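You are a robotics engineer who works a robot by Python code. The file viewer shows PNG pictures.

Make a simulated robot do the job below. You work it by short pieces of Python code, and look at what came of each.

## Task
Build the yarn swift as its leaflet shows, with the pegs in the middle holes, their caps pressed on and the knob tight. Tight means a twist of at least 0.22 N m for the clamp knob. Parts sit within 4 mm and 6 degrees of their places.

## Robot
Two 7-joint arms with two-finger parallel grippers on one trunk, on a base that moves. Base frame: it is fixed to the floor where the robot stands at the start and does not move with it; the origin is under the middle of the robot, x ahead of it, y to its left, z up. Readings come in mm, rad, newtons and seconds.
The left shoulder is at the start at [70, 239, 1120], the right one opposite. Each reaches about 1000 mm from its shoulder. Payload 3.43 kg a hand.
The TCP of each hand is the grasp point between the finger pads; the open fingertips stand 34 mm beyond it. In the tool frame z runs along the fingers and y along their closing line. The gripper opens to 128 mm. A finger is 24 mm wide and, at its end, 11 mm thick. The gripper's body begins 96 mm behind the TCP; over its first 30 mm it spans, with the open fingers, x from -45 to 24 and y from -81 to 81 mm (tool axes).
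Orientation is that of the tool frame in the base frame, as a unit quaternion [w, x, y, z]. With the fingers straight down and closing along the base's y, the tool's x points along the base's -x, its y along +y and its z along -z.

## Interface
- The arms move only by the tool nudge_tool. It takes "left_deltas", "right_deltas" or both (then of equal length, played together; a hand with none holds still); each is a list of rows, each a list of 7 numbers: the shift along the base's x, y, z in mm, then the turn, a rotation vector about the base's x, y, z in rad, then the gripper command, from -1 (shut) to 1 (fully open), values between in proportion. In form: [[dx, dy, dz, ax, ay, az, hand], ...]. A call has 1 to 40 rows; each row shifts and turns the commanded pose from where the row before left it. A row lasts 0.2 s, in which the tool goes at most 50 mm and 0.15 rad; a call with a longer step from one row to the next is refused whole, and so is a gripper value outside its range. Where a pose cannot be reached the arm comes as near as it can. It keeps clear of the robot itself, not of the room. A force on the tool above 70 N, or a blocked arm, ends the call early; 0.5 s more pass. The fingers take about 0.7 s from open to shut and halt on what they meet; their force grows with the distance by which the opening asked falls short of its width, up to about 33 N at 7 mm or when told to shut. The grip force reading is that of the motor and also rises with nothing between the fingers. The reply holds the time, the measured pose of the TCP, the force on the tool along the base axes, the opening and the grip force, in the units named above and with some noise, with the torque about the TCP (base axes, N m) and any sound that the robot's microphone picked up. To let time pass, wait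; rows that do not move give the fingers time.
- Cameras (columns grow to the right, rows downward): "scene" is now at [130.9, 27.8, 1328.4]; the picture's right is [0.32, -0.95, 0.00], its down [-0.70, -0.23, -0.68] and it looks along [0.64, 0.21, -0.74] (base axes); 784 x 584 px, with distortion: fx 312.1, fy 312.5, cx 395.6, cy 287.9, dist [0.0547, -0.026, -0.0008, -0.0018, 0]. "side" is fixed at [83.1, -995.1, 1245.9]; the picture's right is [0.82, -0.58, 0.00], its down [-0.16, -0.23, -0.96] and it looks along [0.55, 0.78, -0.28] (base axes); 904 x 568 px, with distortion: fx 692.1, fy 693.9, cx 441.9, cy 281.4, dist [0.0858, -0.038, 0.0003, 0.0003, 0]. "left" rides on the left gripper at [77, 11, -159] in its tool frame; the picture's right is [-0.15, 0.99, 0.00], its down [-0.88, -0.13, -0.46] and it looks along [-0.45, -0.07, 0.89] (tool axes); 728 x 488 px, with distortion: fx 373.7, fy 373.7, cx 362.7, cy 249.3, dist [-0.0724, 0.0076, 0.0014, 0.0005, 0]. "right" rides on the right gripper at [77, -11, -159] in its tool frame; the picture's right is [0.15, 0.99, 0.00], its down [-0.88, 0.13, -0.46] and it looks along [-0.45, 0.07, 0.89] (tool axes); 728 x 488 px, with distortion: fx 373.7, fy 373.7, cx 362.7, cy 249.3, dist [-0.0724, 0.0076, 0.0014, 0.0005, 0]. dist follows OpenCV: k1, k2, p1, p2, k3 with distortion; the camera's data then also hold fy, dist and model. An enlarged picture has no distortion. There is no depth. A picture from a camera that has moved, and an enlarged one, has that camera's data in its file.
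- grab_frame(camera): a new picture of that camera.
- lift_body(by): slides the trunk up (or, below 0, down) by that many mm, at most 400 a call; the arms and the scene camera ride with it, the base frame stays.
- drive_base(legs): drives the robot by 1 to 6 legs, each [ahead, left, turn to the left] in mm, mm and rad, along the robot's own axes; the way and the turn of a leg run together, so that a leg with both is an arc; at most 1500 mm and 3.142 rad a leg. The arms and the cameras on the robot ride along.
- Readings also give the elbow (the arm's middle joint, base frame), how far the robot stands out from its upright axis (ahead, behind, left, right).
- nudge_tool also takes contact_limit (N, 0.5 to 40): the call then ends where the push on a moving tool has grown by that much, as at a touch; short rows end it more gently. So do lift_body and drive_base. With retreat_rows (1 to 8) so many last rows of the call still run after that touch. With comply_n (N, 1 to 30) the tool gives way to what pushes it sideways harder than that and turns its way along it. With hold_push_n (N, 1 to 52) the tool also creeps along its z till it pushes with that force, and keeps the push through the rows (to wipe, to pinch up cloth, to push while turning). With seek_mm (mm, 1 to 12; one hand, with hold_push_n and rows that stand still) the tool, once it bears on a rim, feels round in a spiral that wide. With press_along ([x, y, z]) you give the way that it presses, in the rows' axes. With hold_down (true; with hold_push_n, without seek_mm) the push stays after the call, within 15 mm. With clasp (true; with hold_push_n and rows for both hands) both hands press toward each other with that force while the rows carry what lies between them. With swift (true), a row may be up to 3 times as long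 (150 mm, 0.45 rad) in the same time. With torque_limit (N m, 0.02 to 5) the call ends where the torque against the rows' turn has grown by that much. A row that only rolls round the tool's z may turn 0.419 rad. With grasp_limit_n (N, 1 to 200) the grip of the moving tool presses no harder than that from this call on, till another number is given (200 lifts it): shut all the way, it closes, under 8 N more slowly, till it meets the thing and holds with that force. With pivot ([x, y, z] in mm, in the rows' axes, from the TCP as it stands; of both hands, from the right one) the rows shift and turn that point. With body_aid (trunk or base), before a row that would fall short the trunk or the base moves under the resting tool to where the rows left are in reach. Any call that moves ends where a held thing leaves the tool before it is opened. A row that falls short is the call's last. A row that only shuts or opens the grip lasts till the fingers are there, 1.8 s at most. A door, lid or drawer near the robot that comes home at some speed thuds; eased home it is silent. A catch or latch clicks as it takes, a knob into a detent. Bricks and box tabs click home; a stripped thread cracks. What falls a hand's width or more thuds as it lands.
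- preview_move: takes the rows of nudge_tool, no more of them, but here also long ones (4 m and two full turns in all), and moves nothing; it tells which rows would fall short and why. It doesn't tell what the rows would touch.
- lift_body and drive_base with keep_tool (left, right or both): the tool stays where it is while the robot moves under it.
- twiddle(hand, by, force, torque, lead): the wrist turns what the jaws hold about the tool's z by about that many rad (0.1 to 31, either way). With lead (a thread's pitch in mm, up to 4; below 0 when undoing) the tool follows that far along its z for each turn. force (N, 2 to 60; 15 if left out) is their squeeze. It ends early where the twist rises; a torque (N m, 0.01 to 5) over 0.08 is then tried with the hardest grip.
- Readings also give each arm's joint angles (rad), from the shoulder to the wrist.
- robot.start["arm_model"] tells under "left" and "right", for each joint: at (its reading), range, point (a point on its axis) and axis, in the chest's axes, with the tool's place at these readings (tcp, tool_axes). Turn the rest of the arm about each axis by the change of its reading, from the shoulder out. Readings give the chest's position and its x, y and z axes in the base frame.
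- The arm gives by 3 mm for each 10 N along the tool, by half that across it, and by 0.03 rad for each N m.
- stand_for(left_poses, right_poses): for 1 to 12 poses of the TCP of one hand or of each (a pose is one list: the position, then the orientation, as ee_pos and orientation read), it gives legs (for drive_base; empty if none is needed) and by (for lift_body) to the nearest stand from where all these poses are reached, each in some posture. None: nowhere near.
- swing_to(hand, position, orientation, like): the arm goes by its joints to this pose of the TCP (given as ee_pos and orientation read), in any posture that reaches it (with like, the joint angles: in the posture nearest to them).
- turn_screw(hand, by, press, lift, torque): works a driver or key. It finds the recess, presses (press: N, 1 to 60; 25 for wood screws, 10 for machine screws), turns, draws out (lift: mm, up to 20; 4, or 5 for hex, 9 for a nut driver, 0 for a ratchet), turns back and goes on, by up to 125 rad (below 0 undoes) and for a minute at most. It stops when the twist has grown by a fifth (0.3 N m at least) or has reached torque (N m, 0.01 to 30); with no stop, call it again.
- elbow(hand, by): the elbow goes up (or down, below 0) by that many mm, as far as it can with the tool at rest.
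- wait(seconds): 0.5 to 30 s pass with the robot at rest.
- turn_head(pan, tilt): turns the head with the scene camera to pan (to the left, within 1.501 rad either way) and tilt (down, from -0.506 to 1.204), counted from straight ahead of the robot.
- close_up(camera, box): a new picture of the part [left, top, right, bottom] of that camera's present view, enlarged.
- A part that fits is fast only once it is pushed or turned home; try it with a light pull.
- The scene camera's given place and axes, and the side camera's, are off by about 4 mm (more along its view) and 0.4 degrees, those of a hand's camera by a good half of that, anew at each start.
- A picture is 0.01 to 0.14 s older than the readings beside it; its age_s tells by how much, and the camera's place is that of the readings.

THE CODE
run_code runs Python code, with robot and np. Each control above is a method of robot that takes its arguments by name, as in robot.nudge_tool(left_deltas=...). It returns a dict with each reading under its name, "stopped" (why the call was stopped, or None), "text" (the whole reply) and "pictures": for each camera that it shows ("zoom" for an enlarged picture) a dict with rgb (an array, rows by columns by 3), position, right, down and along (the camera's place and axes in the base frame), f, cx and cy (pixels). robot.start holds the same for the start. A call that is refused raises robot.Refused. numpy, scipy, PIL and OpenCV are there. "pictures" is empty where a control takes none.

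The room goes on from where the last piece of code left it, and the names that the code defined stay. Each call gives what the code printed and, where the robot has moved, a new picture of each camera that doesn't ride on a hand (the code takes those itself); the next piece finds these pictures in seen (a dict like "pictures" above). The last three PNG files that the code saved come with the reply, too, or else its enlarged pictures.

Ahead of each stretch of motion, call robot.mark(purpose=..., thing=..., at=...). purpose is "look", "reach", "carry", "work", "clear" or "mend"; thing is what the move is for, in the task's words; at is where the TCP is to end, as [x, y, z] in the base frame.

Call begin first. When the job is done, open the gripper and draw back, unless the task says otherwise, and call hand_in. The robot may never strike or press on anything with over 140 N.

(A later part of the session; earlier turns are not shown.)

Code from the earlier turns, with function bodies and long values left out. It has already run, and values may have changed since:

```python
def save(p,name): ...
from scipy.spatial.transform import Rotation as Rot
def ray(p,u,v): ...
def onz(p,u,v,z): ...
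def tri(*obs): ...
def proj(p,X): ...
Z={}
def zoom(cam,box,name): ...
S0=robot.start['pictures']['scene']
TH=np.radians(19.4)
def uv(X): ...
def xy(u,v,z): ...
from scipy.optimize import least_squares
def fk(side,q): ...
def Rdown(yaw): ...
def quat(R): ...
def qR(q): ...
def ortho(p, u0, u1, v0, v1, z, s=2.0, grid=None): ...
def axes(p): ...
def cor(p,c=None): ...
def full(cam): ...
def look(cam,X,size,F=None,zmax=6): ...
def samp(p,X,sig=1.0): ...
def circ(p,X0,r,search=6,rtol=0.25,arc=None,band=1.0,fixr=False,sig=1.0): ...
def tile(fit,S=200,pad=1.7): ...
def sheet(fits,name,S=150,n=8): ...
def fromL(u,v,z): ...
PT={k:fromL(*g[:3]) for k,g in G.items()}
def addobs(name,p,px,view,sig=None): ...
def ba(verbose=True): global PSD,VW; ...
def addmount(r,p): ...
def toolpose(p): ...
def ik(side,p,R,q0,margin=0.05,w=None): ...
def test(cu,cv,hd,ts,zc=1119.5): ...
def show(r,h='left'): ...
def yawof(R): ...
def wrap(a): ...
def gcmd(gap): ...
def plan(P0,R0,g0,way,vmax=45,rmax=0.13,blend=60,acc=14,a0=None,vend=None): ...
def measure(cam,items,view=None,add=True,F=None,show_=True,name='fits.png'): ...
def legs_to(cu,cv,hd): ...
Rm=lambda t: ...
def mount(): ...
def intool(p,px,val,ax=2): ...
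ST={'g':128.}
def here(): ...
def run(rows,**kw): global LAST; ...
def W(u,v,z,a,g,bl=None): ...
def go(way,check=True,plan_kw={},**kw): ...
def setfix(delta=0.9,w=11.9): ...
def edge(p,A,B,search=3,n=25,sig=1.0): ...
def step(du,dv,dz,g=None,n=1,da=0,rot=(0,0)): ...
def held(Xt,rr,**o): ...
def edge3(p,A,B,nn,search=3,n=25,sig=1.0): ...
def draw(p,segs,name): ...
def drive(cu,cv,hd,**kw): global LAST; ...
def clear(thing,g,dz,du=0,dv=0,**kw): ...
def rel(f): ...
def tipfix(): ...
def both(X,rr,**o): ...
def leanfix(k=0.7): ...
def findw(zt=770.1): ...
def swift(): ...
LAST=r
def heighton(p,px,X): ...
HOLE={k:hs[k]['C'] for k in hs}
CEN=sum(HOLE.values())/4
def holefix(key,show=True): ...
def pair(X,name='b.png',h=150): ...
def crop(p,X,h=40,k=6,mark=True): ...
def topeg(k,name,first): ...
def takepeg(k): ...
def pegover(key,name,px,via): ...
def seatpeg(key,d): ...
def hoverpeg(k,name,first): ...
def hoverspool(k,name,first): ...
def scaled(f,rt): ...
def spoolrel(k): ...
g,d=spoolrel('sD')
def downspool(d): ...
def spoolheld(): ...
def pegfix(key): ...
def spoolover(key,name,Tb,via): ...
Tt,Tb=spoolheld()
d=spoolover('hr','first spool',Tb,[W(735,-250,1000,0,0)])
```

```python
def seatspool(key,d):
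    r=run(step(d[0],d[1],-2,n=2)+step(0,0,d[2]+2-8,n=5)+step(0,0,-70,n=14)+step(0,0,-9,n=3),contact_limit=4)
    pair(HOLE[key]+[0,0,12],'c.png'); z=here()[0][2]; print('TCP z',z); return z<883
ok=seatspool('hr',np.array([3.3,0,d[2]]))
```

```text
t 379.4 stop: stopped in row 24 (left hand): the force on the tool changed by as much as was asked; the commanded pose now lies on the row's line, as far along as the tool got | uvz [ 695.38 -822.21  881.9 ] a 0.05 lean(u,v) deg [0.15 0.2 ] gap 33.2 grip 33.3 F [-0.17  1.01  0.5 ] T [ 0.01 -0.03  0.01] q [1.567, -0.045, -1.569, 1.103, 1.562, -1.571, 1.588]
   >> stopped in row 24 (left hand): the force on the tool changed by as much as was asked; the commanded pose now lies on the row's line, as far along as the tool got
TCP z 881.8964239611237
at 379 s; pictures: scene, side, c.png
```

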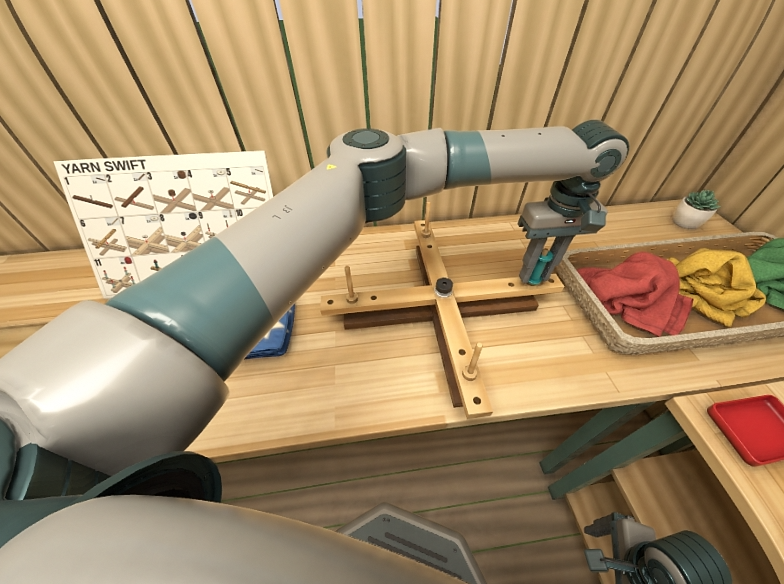

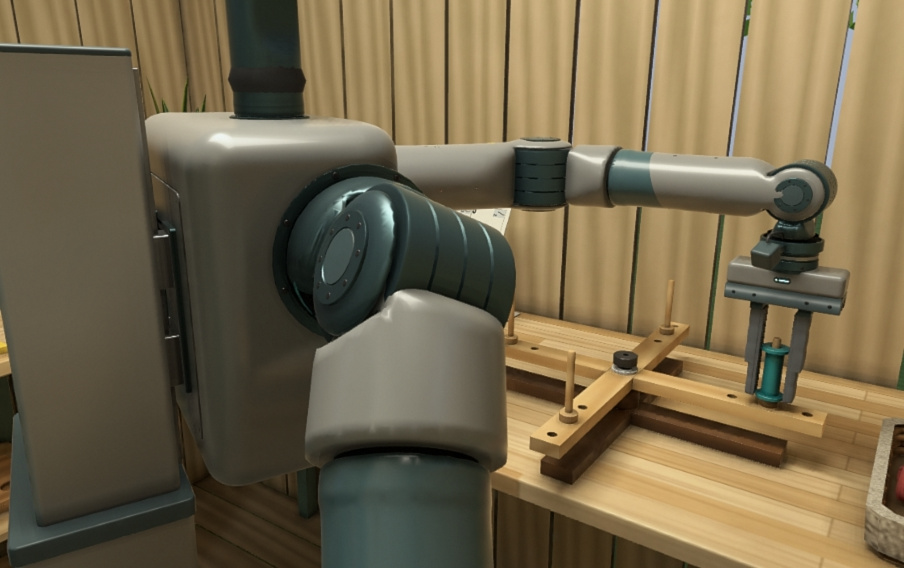

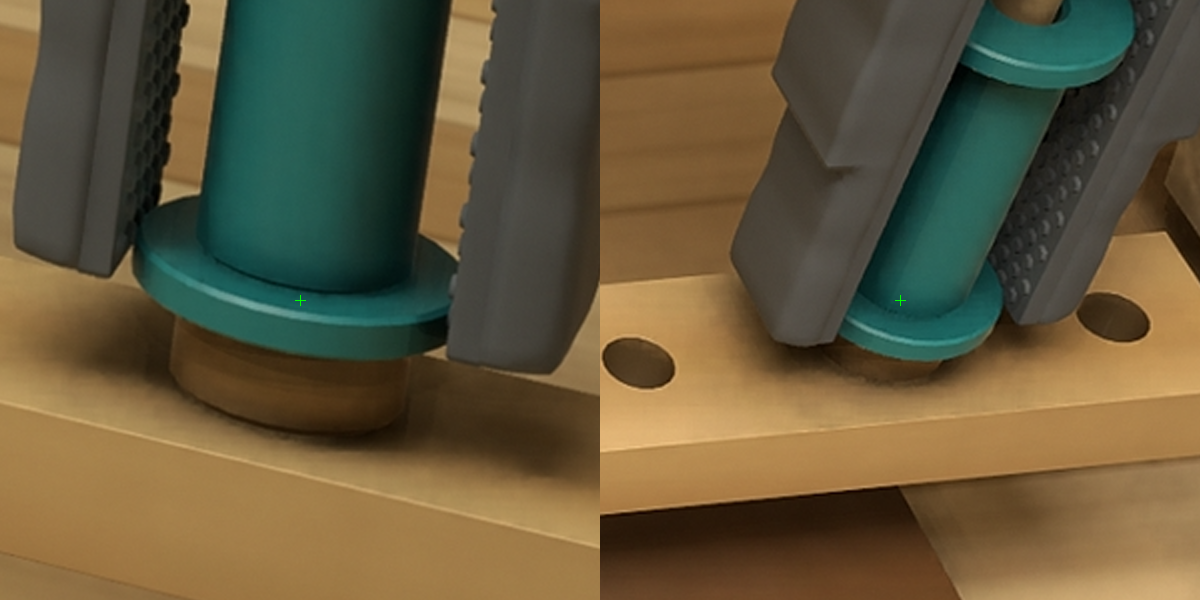

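```python
def updateholes():
    global CEN
    F=full('scene'); P=[];Q=[]
    for k,X in HOLE.items():
        e=X-CEN; e[2]=0; e/=np.linalg.norm(e)
        for s in (-45,45):
            p=look('scene',X+s*e,40,F); f=circ(p,X+s*e,6.38,search=4,rtol=0.03,band=0.8) if p else None
            if f and f['inl']>0.85 and abs(f['r']-6.38)<0.12: P.append(NOM[k]*(195+s)); Q.append(uv(f['C'])[:2])
    P=np.array(P);Q=np.array(Q)
    s=least_squares(lambda x:(P@Rm(x[2]).T+x[:2]-Q).ravel(),[694,-628,0],loss='soft_l1',f_scale=0.3); x=s.x
    print('swift centre',x[:2],'heading %.2f'%np.degrees(x[2]),'from',len(P),'holes, max err %.2f'%np.abs(s.fun).max())
    for k in HOLE: HOLE[k]=xy(*(Rm(x[2])@NOM[k]*195+x[:2]),835.5)
    CEN=xy(x[0],x[1],835.5)
NOM={'hl':np.array([0,1.]),'hr':np.array([0,-1.]),'hf':np.array([1.,0]),'hn':np.array([-1.,0])}
def getspool(k,name,first):
    d=hoverspool(k,name,first)
    if d is None: return None
    updateholes()
    d[2]=835.2-here()[0][2]
    f,T=downspool(d)
    if f['inl']<0.6 or abs(f['T'][0])>4 or abs(f['T'][1])>2.5: save(full('left'),'h.png'); return None
    run(step(0,0,0,g=0)); return spoolheld()[1]
clear('first spool',46,95)
Tb=getspool('sC','second spool',[W(696,-812,992,0,46,20),W(720,-400,995,0,46)])
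if Tb is not None: d=spoolover('hf','second spool',Tb,[W(750,-200,1000,0,0)])
```

```text
t 381.2 stop: None | uvz [ 695.69 -822.29  976.99] a 0.03 lean(u,v) deg [0.21 0.31] gap 45.8 grip 0.0 F [-0.45 -0.37  0.8 ] T [0.02 0.02 0.04] q [1.682, -0.058, -1.494, 1.066, 1.63, -1.688, 1.571]
t 387.3 stop: None | uvz [740.12  99.18 880.55] a 0.01 lean(u,v) deg [-0.41 -0.26] gap 45.8 grip 0.0 F [ 0.39  0.82 -0.6 ] T [-0.01  0.01  0.01] q [1.543, 1.833, -1.56, 1.672, 1.581, -1.559, 0.278]
left sC [740.75  99.18 835.2 ] d [ 0.04 -0.13] r 16.86 rms 0.04 inl 0.92
target from TCP (u,v,z) [  0.27  -0.28 -45.3 ] lean [-0.41 -0.25]
swift centre [ 694.18 -628.34] heading 0.39 from 7 holes, max err 0.61
t 389.0 stop: None | uvz [741.83  97.05 801.33] a -0.02 lean(u,v) deg [0.04 0.09] gap 44.0 grip 0.0 F [-0.34  0.54  0.1 ] T [-0.   -0.03  0.01] q [1.513, 1.808, -1.756, 1.656, 1.56, -1.328, 0.288]
held: tool axes [  1.59   1.1  -34.  ] world [739.95  98.35 835.35] r 16.71 rms 0.06 inl 0.93
scaled [  0.67   0.97 -32.45]
t 389.6 stop: None | uvz [741.64  96.79 801.05] a -0.01 lean(u,v) deg [0.01 0.07] gap 32.3 grip 33.2 F [-0.43  0.58  0.7 ] T [ 0.    0.   -0.03] q [1.513, 1.806, -1.756, 1.656, 1.56, -1.328, 0.288]
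   >> left_mean force: [0.15, 0.26, 0.02]
held: tool axes [  1.57  -0.02 -34.3 ] world [739.81  96.99 835.4 ] r 16.70 rms 0.08 inl 0.78
held: tool axes [ 1.01 -0.13 31.6 ] world [740.38  96.93 769.5 ] r 16.90 rms 0.04 inl 0.96
t 395.5 stop: None | uvz [ 890.18 -624.35  971.1 ] a 0.01 lean(u,v) deg [0.03 0.14] gap 32.3 grip 33.7 F [-0.69  0.14 -0.3 ] T [-0.01  0.01 -0.05] q [1.641, 0.33, -1.438, 1.04, 1.546, -1.738, 1.15]
  hole -45 [ 843.05 -626.71  835.5 ] r 6.38 inl 0.99
  hole 45 [ 937.97 -622.57  835.5 ] r 6.41 inl 0.51
  collar [ 888.36 -626.07  845.5 ] r 11.89 inl 1.00 hole [ 888.04 -626.4   845.5 ]
foot to peg top [-0.68 -1.79 -5.91] by holes [-1.   -2.12 -5.91]
at 395 s; pictures: scene, side, a.png, b.png, h.png
```

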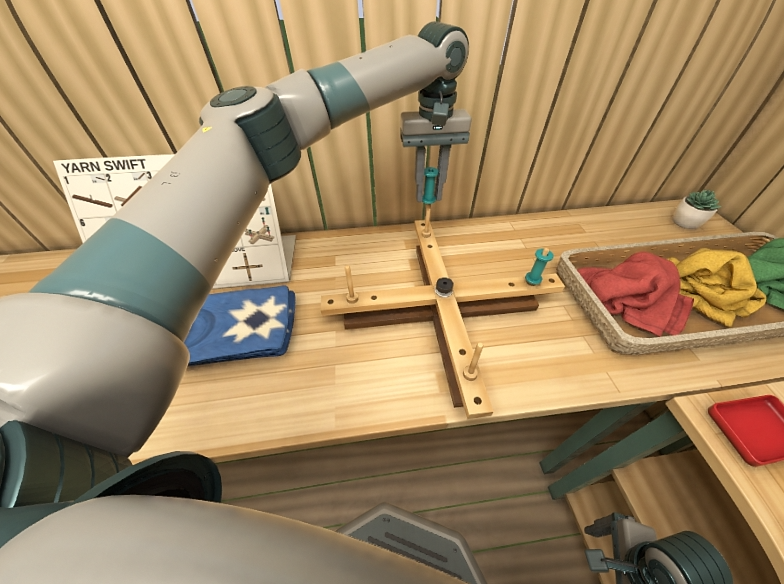

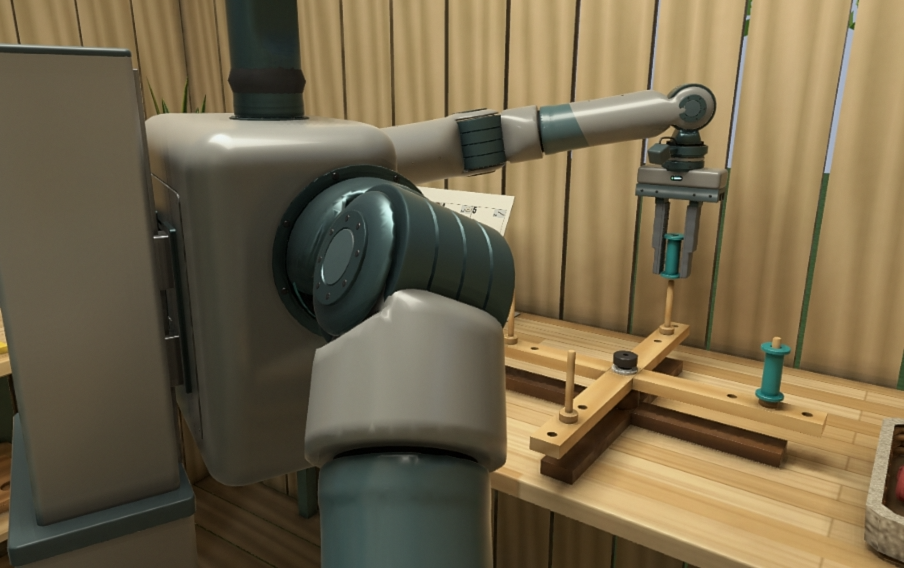

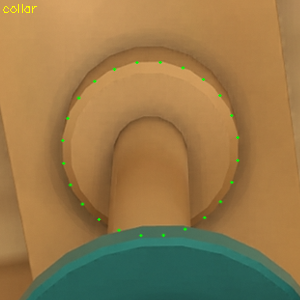

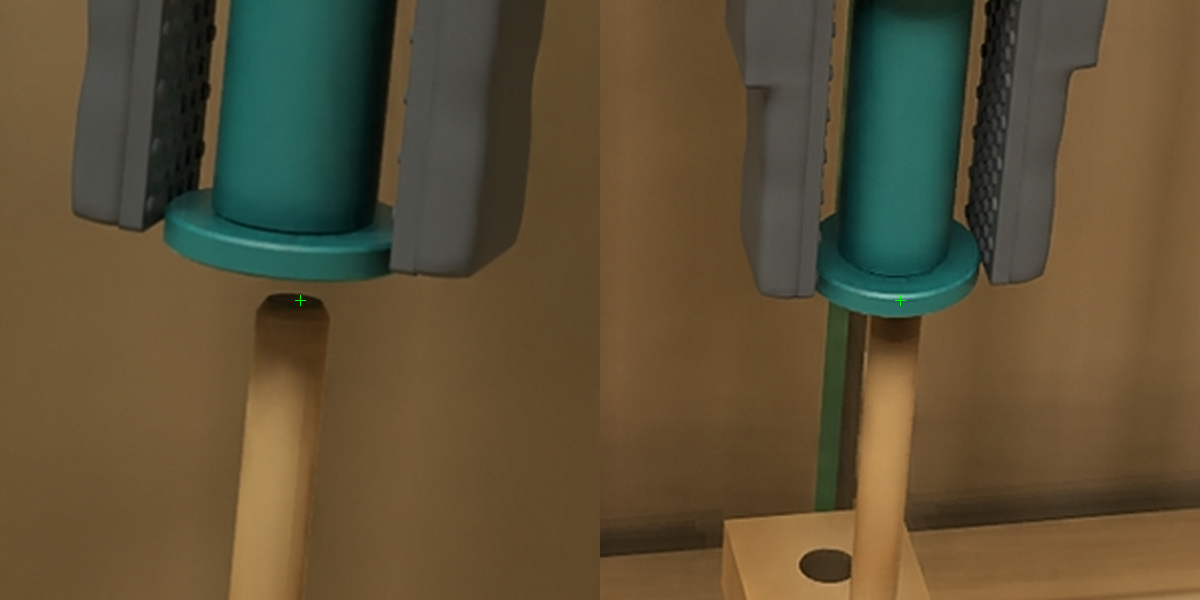

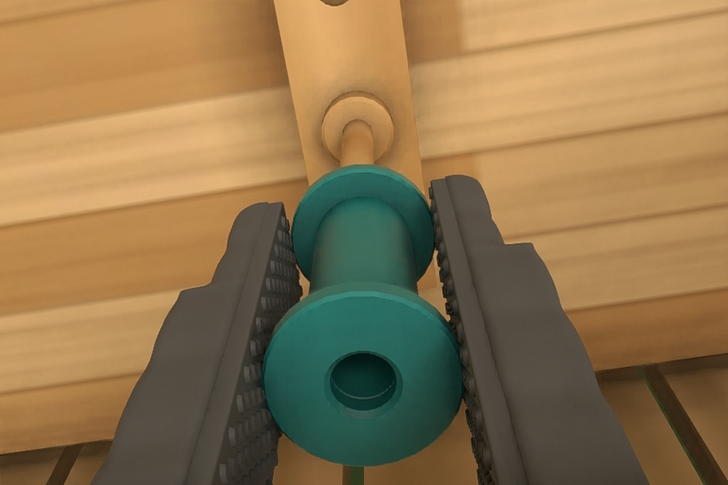

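```python
if seatspool('hf',np.array([-0.6,-1.35,d[2]])):
    clear('second spool',46,95)
    Tb=getspool('sB','third spool',[W(880,-617,992,0,46,20),W(740,-250,995,0,46),W(640,60,965,0,46)])
    if Tb is not None: d=spoolover('hn','third spool',Tb,[W(680,-20,1000,0,0),W(670,-460,1003,0,0)])
```

```text
t 401.1 stop: stopped in row 24 (left hand): the force on the tool changed by as much as was asked; the commanded pose now lies on the row's line, as far along as the tool got | uvz [ 889.74 -625.49  882.02] a 0.04 lean(u,v) deg [-0.    0.18] gap 32.3 grip 33.0 F [0.67 0.4  0.5 ] T [-0.02 -0.    0.  ] q [1.515, 0.342, -1.463, 1.073, 1.478, -1.623, 1.164]
   >> stopped in row 24 (left hand): the force on the tool changed by as much as was asked; the commanded pose now lies on the row's line, as far along as the tool got
TCP z 882.0201705456948
t 403.1 stop: None | uvz [ 889.51 -625.72  977.43] a 0.05 lean(u,v) deg [0.01 0.2 ] gap 45.6 grip 0.1 F [0.49 0.78 0.5 ] T [-0.02  0.02  0.01] q [1.627, 0.326, -1.403, 1.04, 1.52, -1.759, 1.152]
t 409.5 stop: None | uvz [491.63 310.25 880.22] a 0.02 lean(u,v) deg [0.06 0.03] gap 45.6 grip 0.1 F [0.11 0.92 0.8 ] T [-0.01  0.    0.  ] q [1.613, 2.351, -1.585, 1.553, 1.541, -1.583, -0.36]
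left sB [490.12 310.26 835.2 ] d [-1.76  0.94] r 16.84 rms 0.05 inl 0.92
target from TCP (u,v,z) [ -1.38  -0.6  -45.14] lean [0.04 0.05]
swift centre [ 694.12 -628.32] heading 0.40 from 7 holes, max err 0.87
t 411.2 stop: None | uvz [491.65 307.56 801.39] a -0.04 lean(u,v) deg [ 0.1  -0.19] gap 43.4 grip 0.1 F [0.44 0.06 0.  ] T [-0.    0.05  0.01] q [1.721, 2.351, -1.775, 1.529, 1.471, -1.47, -0.368]
held: tool axes [  0.88  -0.09 -34.  ] world [491.   307.29 836.07] r 16.75 rms 0.05 inl 0.81
scaled [  0.15  -0.19 -32.78]
t 412.2 stop: None | uvz [491.19 308.09 801.05] a 0.01 lean(u,v) deg [ 0.04 -0.28] gap 32.7 grip 33.2 F [-0.38  1.62  0.9 ] T [-0.03 -0.02 -0.01] q [1.723, 2.349, -1.777, 1.525, 1.473, -1.47, -0.37]
   >> left_mean force: [-0.06, 0.23, -0.21]
held: tool axes [  0.79  -0.01 -34.3 ] world [490.02 308.55 836.09] r 16.78 rms 0.07 inl 0.81
held: tool axes [-0.46 -0.13 31.6 ] world [491.29 308.09 770.19] r 17.66 rms 0.10 inl 0.89
t 419.3 stop: None | uvz [ 498.33 -629.47  971.98] a 0.10 lean(u,v) deg [-0.02  0.04] gap 32.7 grip 32.3 F [ 0.39  0.82 -0.5 ] T [-0.03 -0.01  0.01] q [1.693, 0.244, -1.443, 2.152, 1.756, -1.637, 2.36]
  hole -45 [ 546.69 -626.3   835.5 ] r 6.17 inl 0.44
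  hole 45 [ 453.1  -629.04  835.5 ] r 6.44 inl 1.00
  collar [ 498.16 -629.2   845.5 ] r 11.88 inl 1.00 hole [ 498.1  -628.72  845.5 ]
foot to peg top [-0.74 -0.24 -6.95] by holes [-0.8   0.24 -6.95]
at 419 s; pictures: scene, side, a.png, b.png, h.png
```

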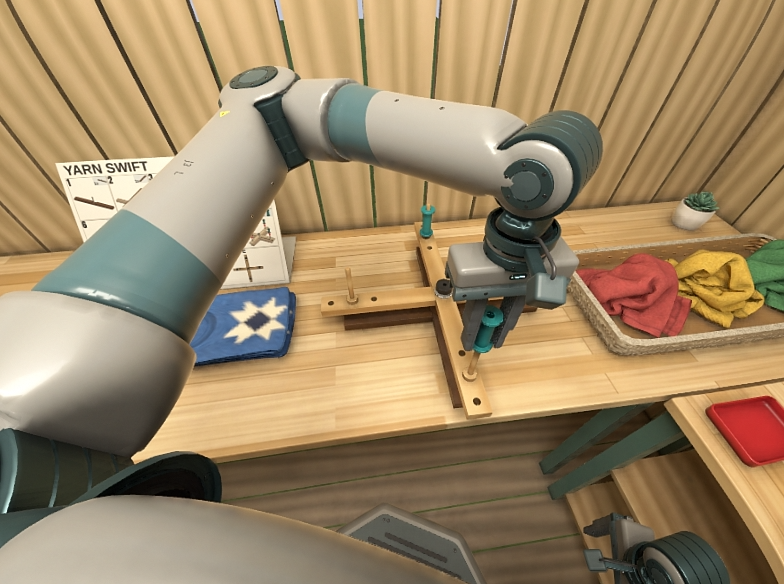

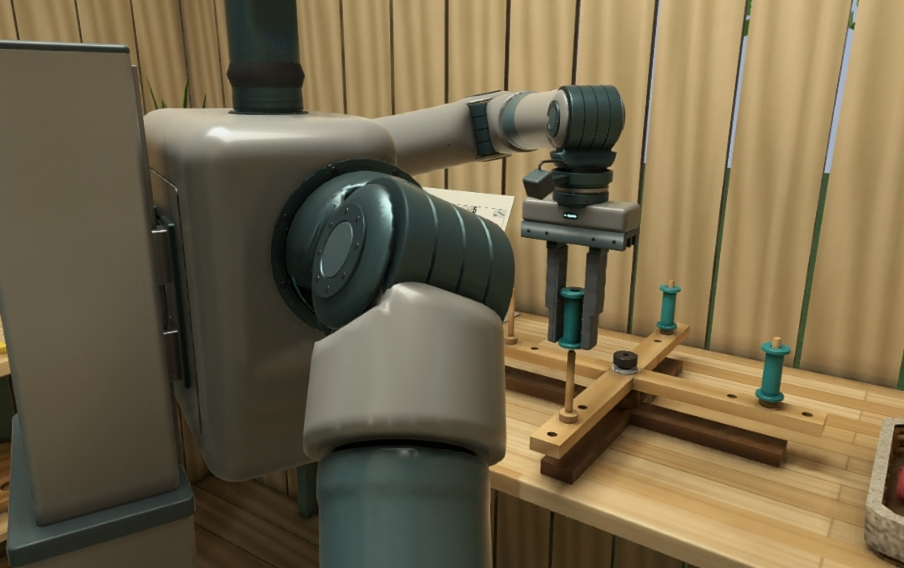

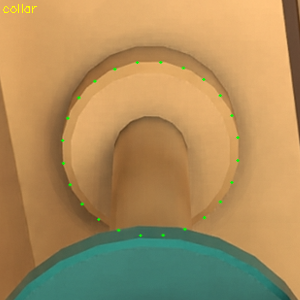

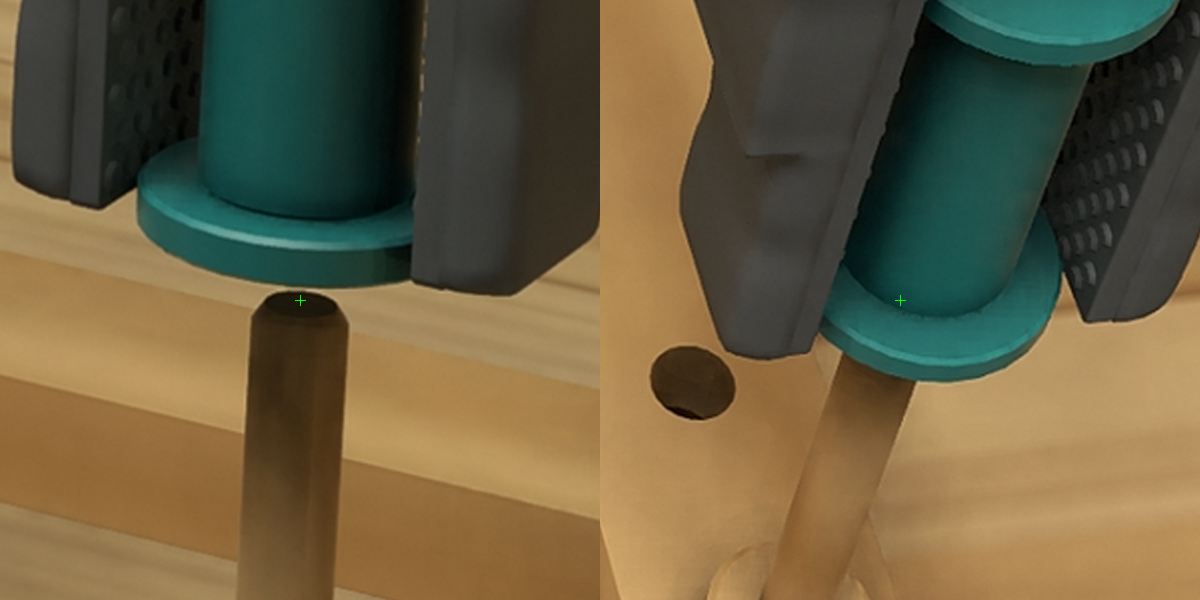

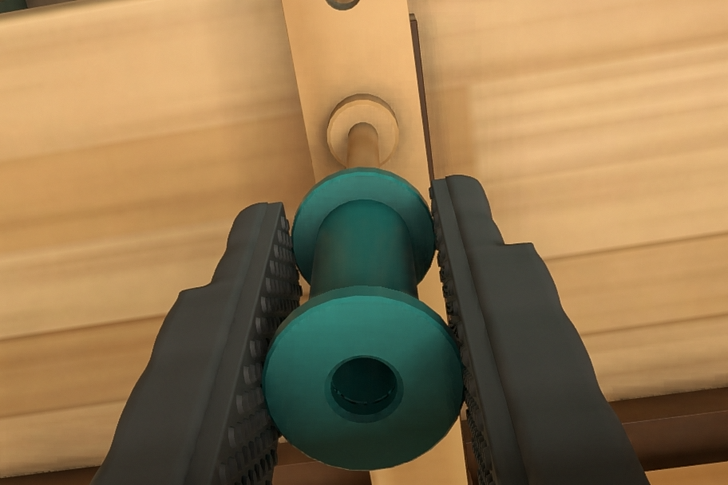

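```python
def spoolheld():
    f=held([0,0,-34.3],16.8,band=0.6,rtol=0.03)
    f2=held([0,0,31.6],16.95,band=0.5,rtol=0,fixr=True,arc=[110,250])
    sheet([('top',f),('foot',f2)],'a.png',S=300); return f['T'],f2['T']
if seatspool('hn',np.array([0,0,d[2]])):
    clear('third spool',46,95)
    Tb=getspool('sA','fourth spool',[W(510,-620,992,0,46,20),W(670,-460,997,0,46),W(670,0,975,0,46)])
    if Tb is not None: d=spoolover('hl','fourth spool',Tb,[W(690,0,1000,0,0)])
```

```text
t 424.9 stop: stopped in row 24 (left hand): the force on the tool changed by as much as was asked; the commanded pose now lies on the row's line, as far along as the tool got | uvz [ 497.94 -629.01  881.34] a 0.07 lean(u,v) deg [0.1  0.09] gap 32.7 grip 33.1 F [0.85 0.02 0.3 ] T [-0.01 -0.02  0.  ] q [1.553, 0.243, -1.574, 2.18, 1.552, -1.576, 2.375]
   >> stopped in row 24 (left hand): the force on the tool changed by as much as was asked; the commanded pose now lies on the row's line, as far along as the tool got
TCP z 881.3426986269536
t 426.9 stop: None | uvz [ 497.27 -629.64  975.5 ] a 0.09 lean(u,v) deg [0.12 0.2 ] gap 45.9 grip 0.1 F [ 0.28 -0.1  -0.8 ] T [-0.   -0.01 -0.02] q [1.696, 0.239, -1.435, 2.15, 1.763, -1.644, 2.365]
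t 434.6 stop: None | uvz [489.76 431.85 880.68] a 0.02 lean(u,v) deg [-0.08 -0.15] gap 45.9 grip 0.0 F [-0.35 -0.41  0.  ] T [-0.   -0.01  0.02] q [1.58, 2.155, -1.588, 0.949, 1.571, -1.562, -0.768]
left sA [487.14 430.34 835.2 ] d [-0.83 -0.56] r 16.92 rms 0.04 inl 0.90
target from TCP (u,v,z) [ -1.83  -1.38 -46.05] lean [-0.06 -0.18]
swift centre [ 694.72 -628.27] heading 0.33 from 7 holes, max err 0.75
t 436.3 stop: None | uvz [487.4  428.87 801.28] a -0.02 lean(u,v) deg [-0.14 -0.2 ] gap 43.9 grip 0.2 F [-0.3  -0.85 -0.2 ] T [ 0.01  0.02 -0.01] q [1.735, 2.155, -1.799, 0.927, 1.553, -1.447, -0.778]
held: tool axes [  0.85   0.68 -34.  ] world [485.67 430.02 834.85] r 16.73 rms 0.06 inl 0.68
scaled [  0.01   0.57 -32.59]
t 437.3 stop: None | uvz [486.64 430.25 802.11] a 0.00 lean(u,v) deg [-0.11 -0.22] gap 33.0 grip 32.7 F [0.48 0.15 0.8 ] T [ 0.06 -0.   -0.02] q [1.735, 2.154, -1.799, 0.923, 1.553, -1.447, -0.782]
   >> left_mean force: [0.1, 0.29, 0.48]
held: tool axes [  0.73   0.08 -34.3 ] world [485.92 430.04 836.62] r 16.68 rms 0.06 inl 0.75
held: tool axes [-0.11 -0.16 31.6 ] world [486.66 429.53 770.72] r 16.95 rms 0.07 inl 0.81
t 443.8 stop: None | uvz [ 694.64 -434.46  970.65] a 0.07 lean(u,v) deg [0.21 0.27] gap 33.0 grip 33.0 F [ 0.18 -0.38 -1.2 ] T [-0.04 -0.04 -0.04] q [1.588, 0.874, -1.346, 2.128, 1.703, -1.772, 1.703]
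  hole -45 [ 694.01 -478.76  835.5 ] r 6.39 inl 1.00
  hole 45 [ 693.48 -389.01  835.5 ] r 6.41 inl 1.00
  scale 1.0027
  collar [ 696.54 -436.28  844.71] r 11.75 inl 0.58 hole [ 693.95 -433.91  844.71]
foot to peg top [ 1.96 -1.9  -6.59] by holes [-0.64  0.48 -6.59]
at 444 s; pictures: scene, side, a.png, b.png, h.png
```

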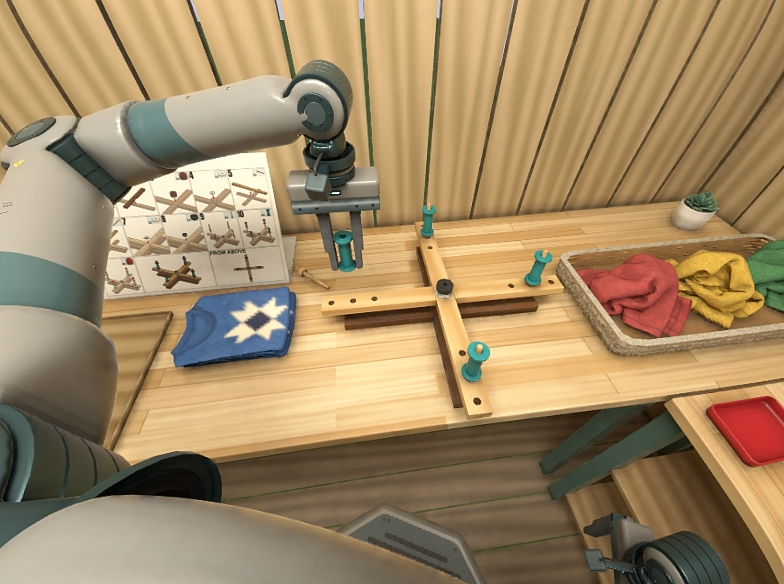

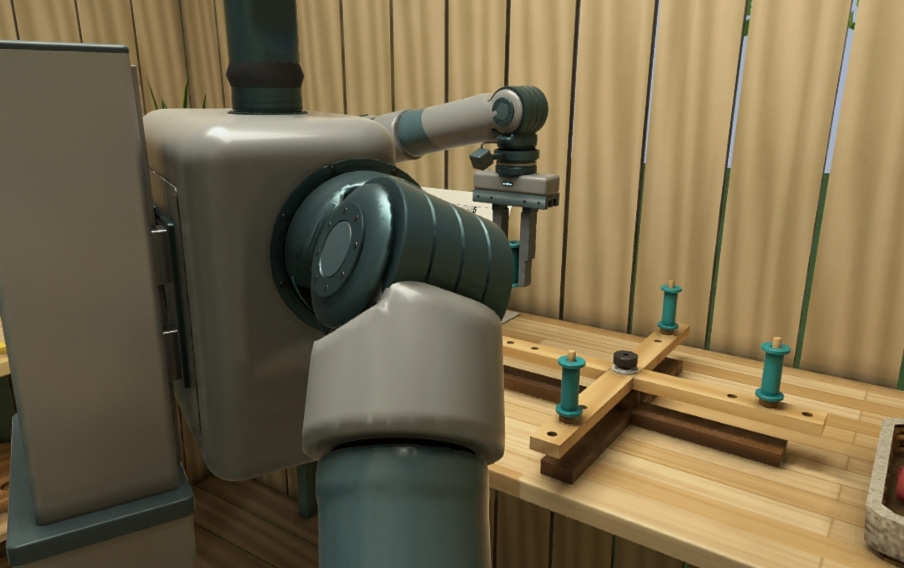

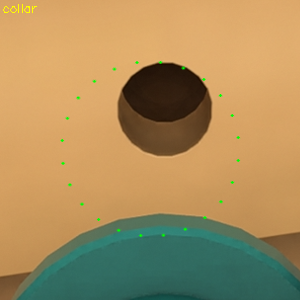

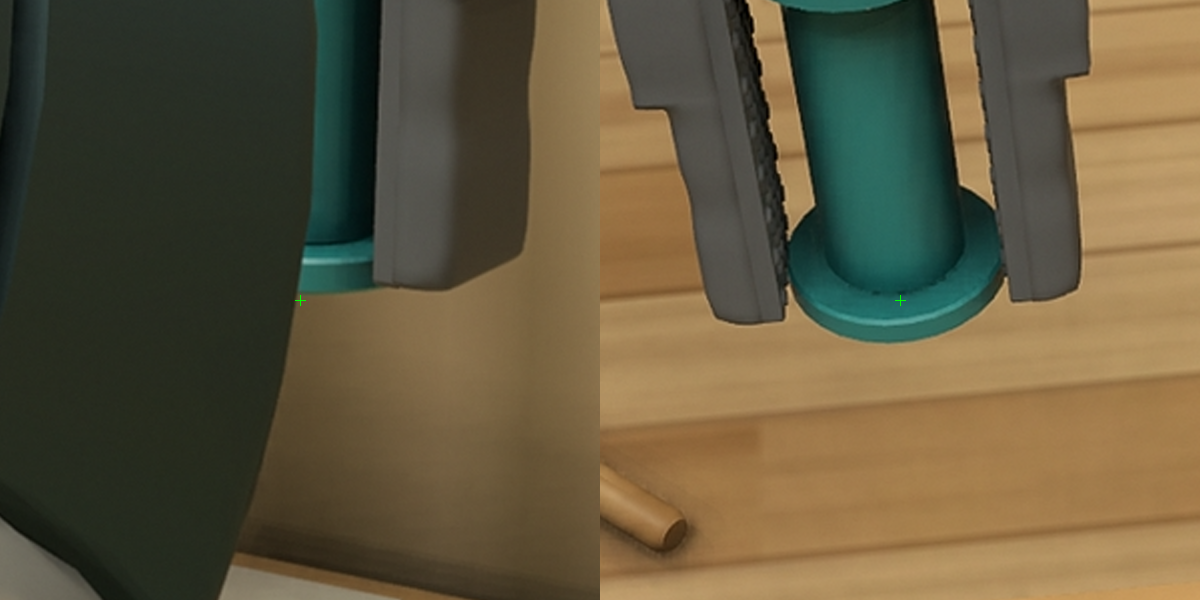

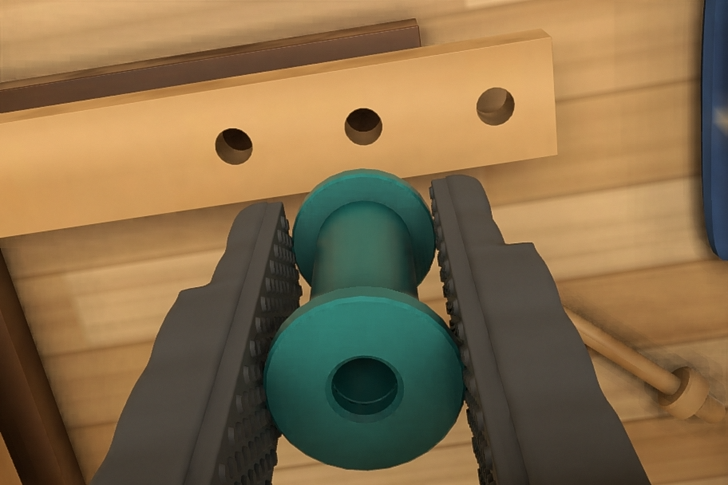

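```python
print(LAST['text'])
F=full('left'); save(F,'h.png')
X=onz(cor(full('scene')),315,279,770); print(uv(X))
Z['lp_s']=look('scene',X,110); Z['lp_h']=look('left',X,120); save(Z['lp_s'],'a.png'); save(Z['lp_h'],'b.png')
```

```text
t: 443.8
left_ee_pos: [799.8, -179.0, 970.4]
left_orientation: [0.002, -0.169, 0.986, 0.002]
left_contact_force: [0.3, -0.3, -1.2]
left_ft_torque: [-0.03, -0.05, -0.04]
left_finger_gap: 33.0
left_gripper_force: 33.0
left_joint angles: [1.588, 0.874, -1.346, 2.128, 1.703, -1.772, 1.703]
left_elbow: [696.8, 135.6, 1133.3]
right_ee_pos: [492.1, -717.7, 561.6]
right_orientation: [0.0, 0.74, 0.672, -0.002]
right_contact_force: [0.1, -0.1, -1.4]
right_ft_torque: [-0.02, 0.04, -0.01]
right_finger_gap: 128.0
right_gripper_force: 0.1
right_joint angles: [-0.433, 0.613, -0.202, 2.3, -2.7, 1.684, -1.04]
right_elbow: [178.0, -844.9, 792.8]
left joints allow a turn about the tool's z of: [4.712, -1.222]
trunk travel left (down, up): [-606.0, 334.0]
robot x, y, heading: [275.2, -375.1, -0.098]
stands out: [551.0, 299.0, 624.0, 563.0]
chest position: [277.9, -373.3, 1125.6]
chest axes: [[0.9951, -0.0987, -0.0022], [0.0987, 0.9951, -0.0001], [0.0022, -0.0001, 1.0]]
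head pan, tilt: [0.323, 0.824]
[ 834.37 -334.52  770.  ]
at 444 s; pictures: h.png, a.png, b.png
```

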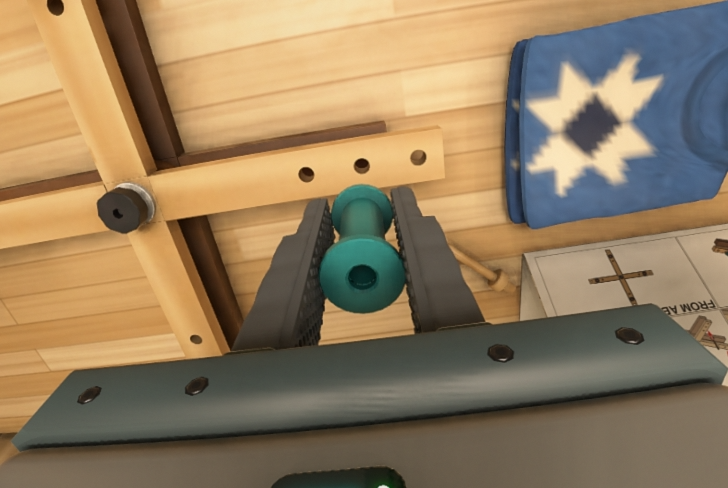

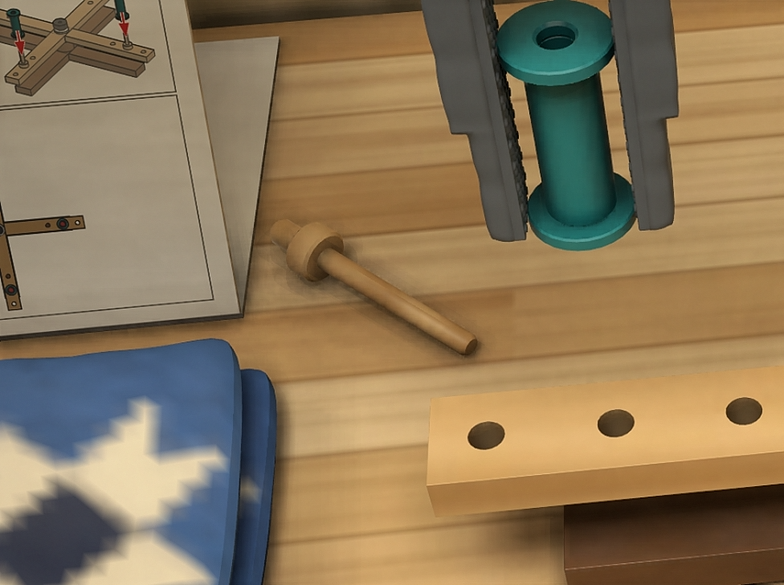

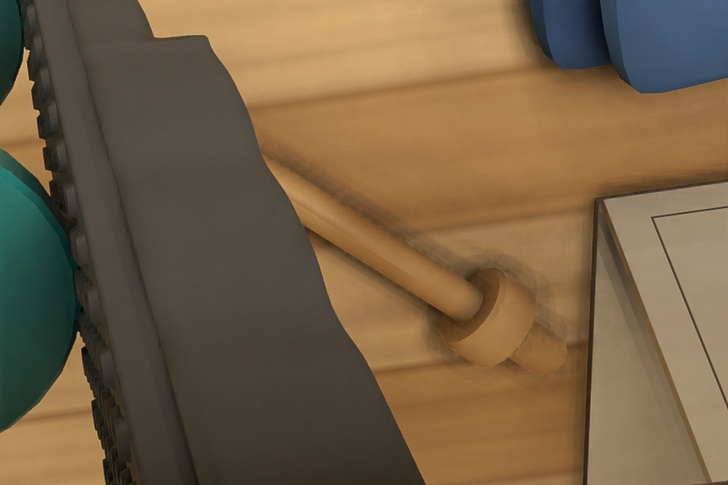

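```python
a,b=cor(Z['lp_s']),cor(Z['lp_h'])
Pc,e=tri((a,326,259),(b,472,306)); print('collar top centre',uv(Pc),e)
Ps,e=tri((a,279,231),(b,550,360)); print('stub end',uv(Ps),e)
for z in (764,765,766): 
    Pt=onz(a,470.5,346,z); print('top end',uv(Pt),np.linalg.norm(Pt-Pc))
print('leaflet corner',uv(tri((a,243,317),(b,597,199))[0]),'base far corner',uv(onz(a,279,38,761)))
Fs=cor(full('scene')); Fd=cor(robot.start['pictures']['side']|{'cam':'side'}); S0['cam']='scene'
print('leaflet top right',uv(tri((cor(S0),489,120),(Fd,515,196))[0]))
print('shirt corner',uv(tri((a,236,345),(b,632,92))[0]))
```

```text
collar top centre [ 856.67 -306.61  771.34] [0.38, 0.38]
stub end [ 877.03 -285.31  770.78] [0.2, 0.2]
top end [ 804.82 -368.62  764.  ] 81.16838263124939
top end [ 803.87 -368.8   765.  ] 81.83588514703524
top end [ 802.92 -368.99  766.  ] 82.52145540729174
leaflet corner [ 836.07 -271.7   761.08] base far corner [1027.24 -268.62  761.  ]
leaflet top right [ 982.83 -270.46 1026.3 ]
shirt corner [ 790.23 -280.11  792.68]
at 444 s; pictures: none, as the robot has not moved
```

```python
def Rtilt(a,pitch):
    """table yaw a; pitch>0 leans the fingers toward the camera's side"""
    return Rdown(TH+np.radians(a))@Rot.from_euler('y',np.radians(pitch)).as_matrix()
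def plan6(P0,R0,g0,way,vmax=42,rmax=0.11,blend=60,acc=12):
    K=[(np.array(P0),Rot.from_matrix(R0),g0)]+[(np.array(w[0]),Rot.from_matrix(w[1]),w[2]) for w in way]
    def mix(a,b,t): return (a[0]+(b[0]-a[0])*t, Rot.from_rotvec((b[1]*a[1].inv()).as_rotvec()*t)*a[1], a[2]+(b[2]-a[2])*t)
    def dist(a,b): return max(np.linalg.norm(a[0]-b[0]),(b[1]*a[1].inv()).magnitude()*vmax/rmax,1e-3)
    pts=[K[0]]
    for i in range(1,len(K)-1):
        bl=way[i-1][3] if len(way[i-1])>3 else blend
        A=mix(K[i],K[i-1],min(bl/dist(K[i],K[i-1]),0.5)); B=mix(K[i],K[i+1],min(bl/dist(K[i],K[i+1]),0.5))
        pts+=[mix(mix(A,K[i],t),mix(K[i],B,t),t) for t in np.linspace(0,1,13)]
    pts.append(K[-1]); s=np.r_[0,np.cumsum([dist(a,b) for a,b in zip(pts[:-1],pts[1:])])]; L=s[-1]
    for n in range(1,200):
        v=np.array([min(vmax,acc*(i+0.7),acc*(n-i-0.3)) for i in range(n)])
        if v.sum()>=L: break
    Q=[]
    for x in np.r_[0,np.cumsum(v)]*L/v.sum():
        j=min(np.searchsorted(s,x,side='right')-1,len(pts)-2); Q.append(mix(pts[j],pts[j+1],(x-s[j])/(s[j+1]-s[j])))
    return [list(map(float,np.r_[b[0]-a[0],(b[1]*a[1].inv()).as_rotvec(),gcmd(b[2])])) for a,b in zip(Q[:-1],Q[1:])]
def go6(way,plan_kw={},**kw):
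    t,R=here(); rows=plan6(t,R,ST['g'],way,**plan_kw); tx=robot.preview_move(left_deltas=rows)['text']
    if not tx.startswith('every row is in reach'): print('NOT MOVED:',tx); return None
    return run(rows,**kw)
Pt=onz(a,470.5,346,765.3); sP=(Pc-Pt)/np.linalg.norm(Pc-Pt); azP=np.degrees(np.arctan2(*uv(sP)[1::-1])); print('azimuth',azP,'slope',np.degrees(np.arcsin(sP[2])))
Rpick=Rtilt(azP-180,36); print('tool z',uv(Rpick[:,2]),'tool x',uv(Rpick[:,0]))
Rplace=Rtilt(-90,-58.3); print('place z',uv(Rplace[:,2]),'peg axis then',uv(Rplace@Rpick.T@sP))
c0=xy(135,-445.3,1119.5); Rb=Rot.from_euler('z',TH+np.radians(-25)).as_matrix(); q0=np.array(LAST['left_joint angles'])
G=Pc-26*sP
for n,P,R_ in [('pick',G-29*Rpick[:,2],Rpick),('pick up',G-29*Rpick[:,2]+[0,0,130],Rpick),('over',HOLE['hl']+[0,0,62]-29*Rplace[:,2],Rplace),('place',HOLE['hl']+[0,0,36]-29*Rplace[:,2],Rplace)]:
    q,e=ik('left',Rb.T@(P-c0-Rb@[4,0,0]),Rb.T@R_,q0); pts=fk('left',q)[2]; print(n,uv(P),'err %.1f'%e,q,'elbow',uv(c0+Rb@pts[3]).round(),'wrist',uv(c0+Rb@pts[5]).round())
robot.mark(purpose='mend',thing='fourth spool, set aside while the fallen peg is put back',at=xy(600,-480,796).tolist())
r=go([W(600,-480,945,0,0,60),W(600,-480,806,0,0)],plan_kw=dict(acc=12))
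r=run(step(0,0,-15,n=6),contact_limit=3)
```

```text
azimuth 49.540449266394454 slope 4.223797010246292
tool z [ 0.38  0.45 -0.81] tool x [0.52 0.62 0.59]
place z [ 0.   -0.85 -0.53] peg axis then [ 0. -0. -1.]
pick [ 828.79 -339.31  792.89] err 0.0 [ 1.67  0.77 -2.11  1.92  1.09 -1.61 -0.6 ] elbow [ 709. -144. 1138.] wrist [ 735. -443.  984.]
pick up [ 828.79 -339.31  922.89] err 0.0 [ 1.8   0.84 -1.91  1.99  1.23 -1.83 -0.74] elbow [ 695. -114. 1182.] wrist [ 735. -443. 1114.]
over [ 693.61 -408.6   912.74] err 0.0 [ 1.08  1.46 -1.31  2.22  2.04 -0.53 -0.77] elbow [ 542.   93. 1091.] wrist [ 690. -206. 1037.]
place [ 693.61 -408.6   886.74] err 0.0 [ 0.99  1.44 -1.28  2.2   2.03 -0.49 -0.82] elbow [ 544.   90. 1081.] wrist [ 690. -206. 1011.]
t 446.0 stop: None | uvz [ 599.48 -478.04  806.32] a 0.00 lean(u,v) deg [-0.28 -0.12] gap 33.0 grip 33.4 F [-0.31  0.32  0.6 ] T [ 0.06 -0.01  0.03] q [1.316, 0.733, -1.532, 2.306, 1.342, -1.595, 2.004]
t 447.7 stop: stopped in row 6 (left hand): the force on the tool changed by as much as was asked; the commanded pose now lies on the row's line, as far along as the tool got | uvz [ 598.64 -479.23  797.32] a 0.02 lean(u,v) deg [-0.2  -0.15] gap 33.0 grip 33.0 F [ 0.35  0.09 -0.2 ] T [0.   0.03 0.03] q [1.297, 0.73, -1.541, 2.299, 1.318, -1.587, 2.0]
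   >> stopped in row 6 (left hand): the force on the tool changed by as much as was asked; the commanded pose now lies on the row's line, as far along as the tool got
at 448 s; pictures: scene, side
```

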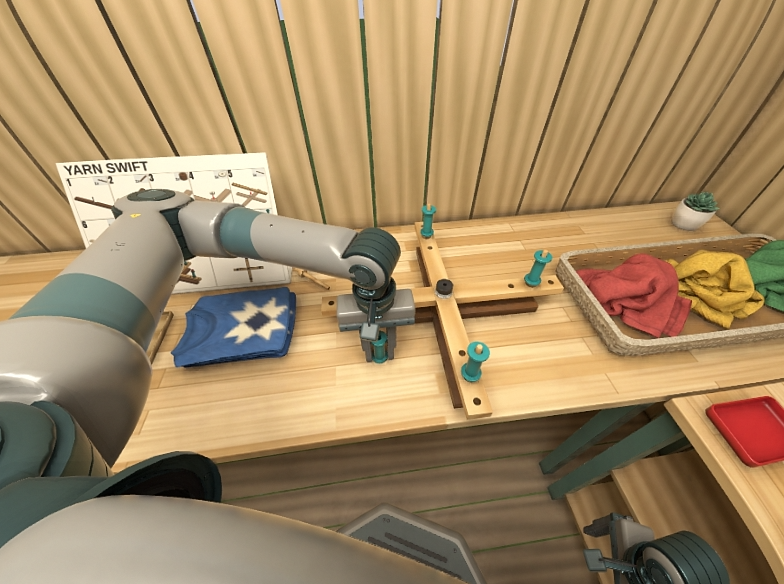

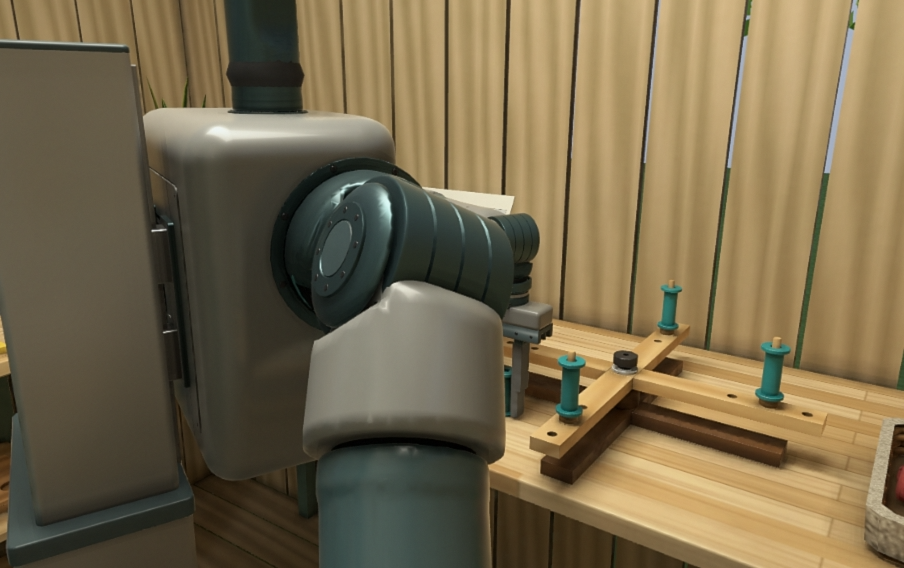

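```python
clear('fourth spool',46,85)
PT['sE']=xy(599,-479,831)
Ppick=G-29*Rpick[:,2]
robot.mark(purpose='mend',thing='fallen peg',at=Ppick.tolist())
r=go6([(xy(605,-477,935),Rtilt(-8,0),44,25),(xy(760,-390,925),Rtilt(-110,25),34),(Ppick+[0,0,80],Rpick,30,30),(Ppick+[0,0,32],Rpick,30)])
F=full('left'); save(F,'h.png'); Z['lp_h2']=look('left',Pc-35*sP,110); save(Z['lp_h2'],'b.png')
```

```text
t 449.7 stop: None | uvz [ 599.04 -477.73  881.7 ] a 0.01 lean(u,v) deg [-0.2  -0.17] gap 46.0 grip 0.1 F [ 0.18 -0.38  0.  ] T [ 0.03 -0.    0.01] q [1.435, 0.73, -1.433, 2.334, 1.532, -1.67, 2.032]
t 455.5 stop: None | uvz [ 828.49 -340.31  824.1 ] a -130.72 lean(u,v) deg [21.87 25.7 ] gap 31.2 grip 0.0 F [0.74 0.9  0.  ] T [-0.02  0.02  0.01] q [1.733, 0.778, -2.096, 1.96, 1.14, -1.656, -0.614]
at 456 s; pictures: scene, side, h.png, b.png
```

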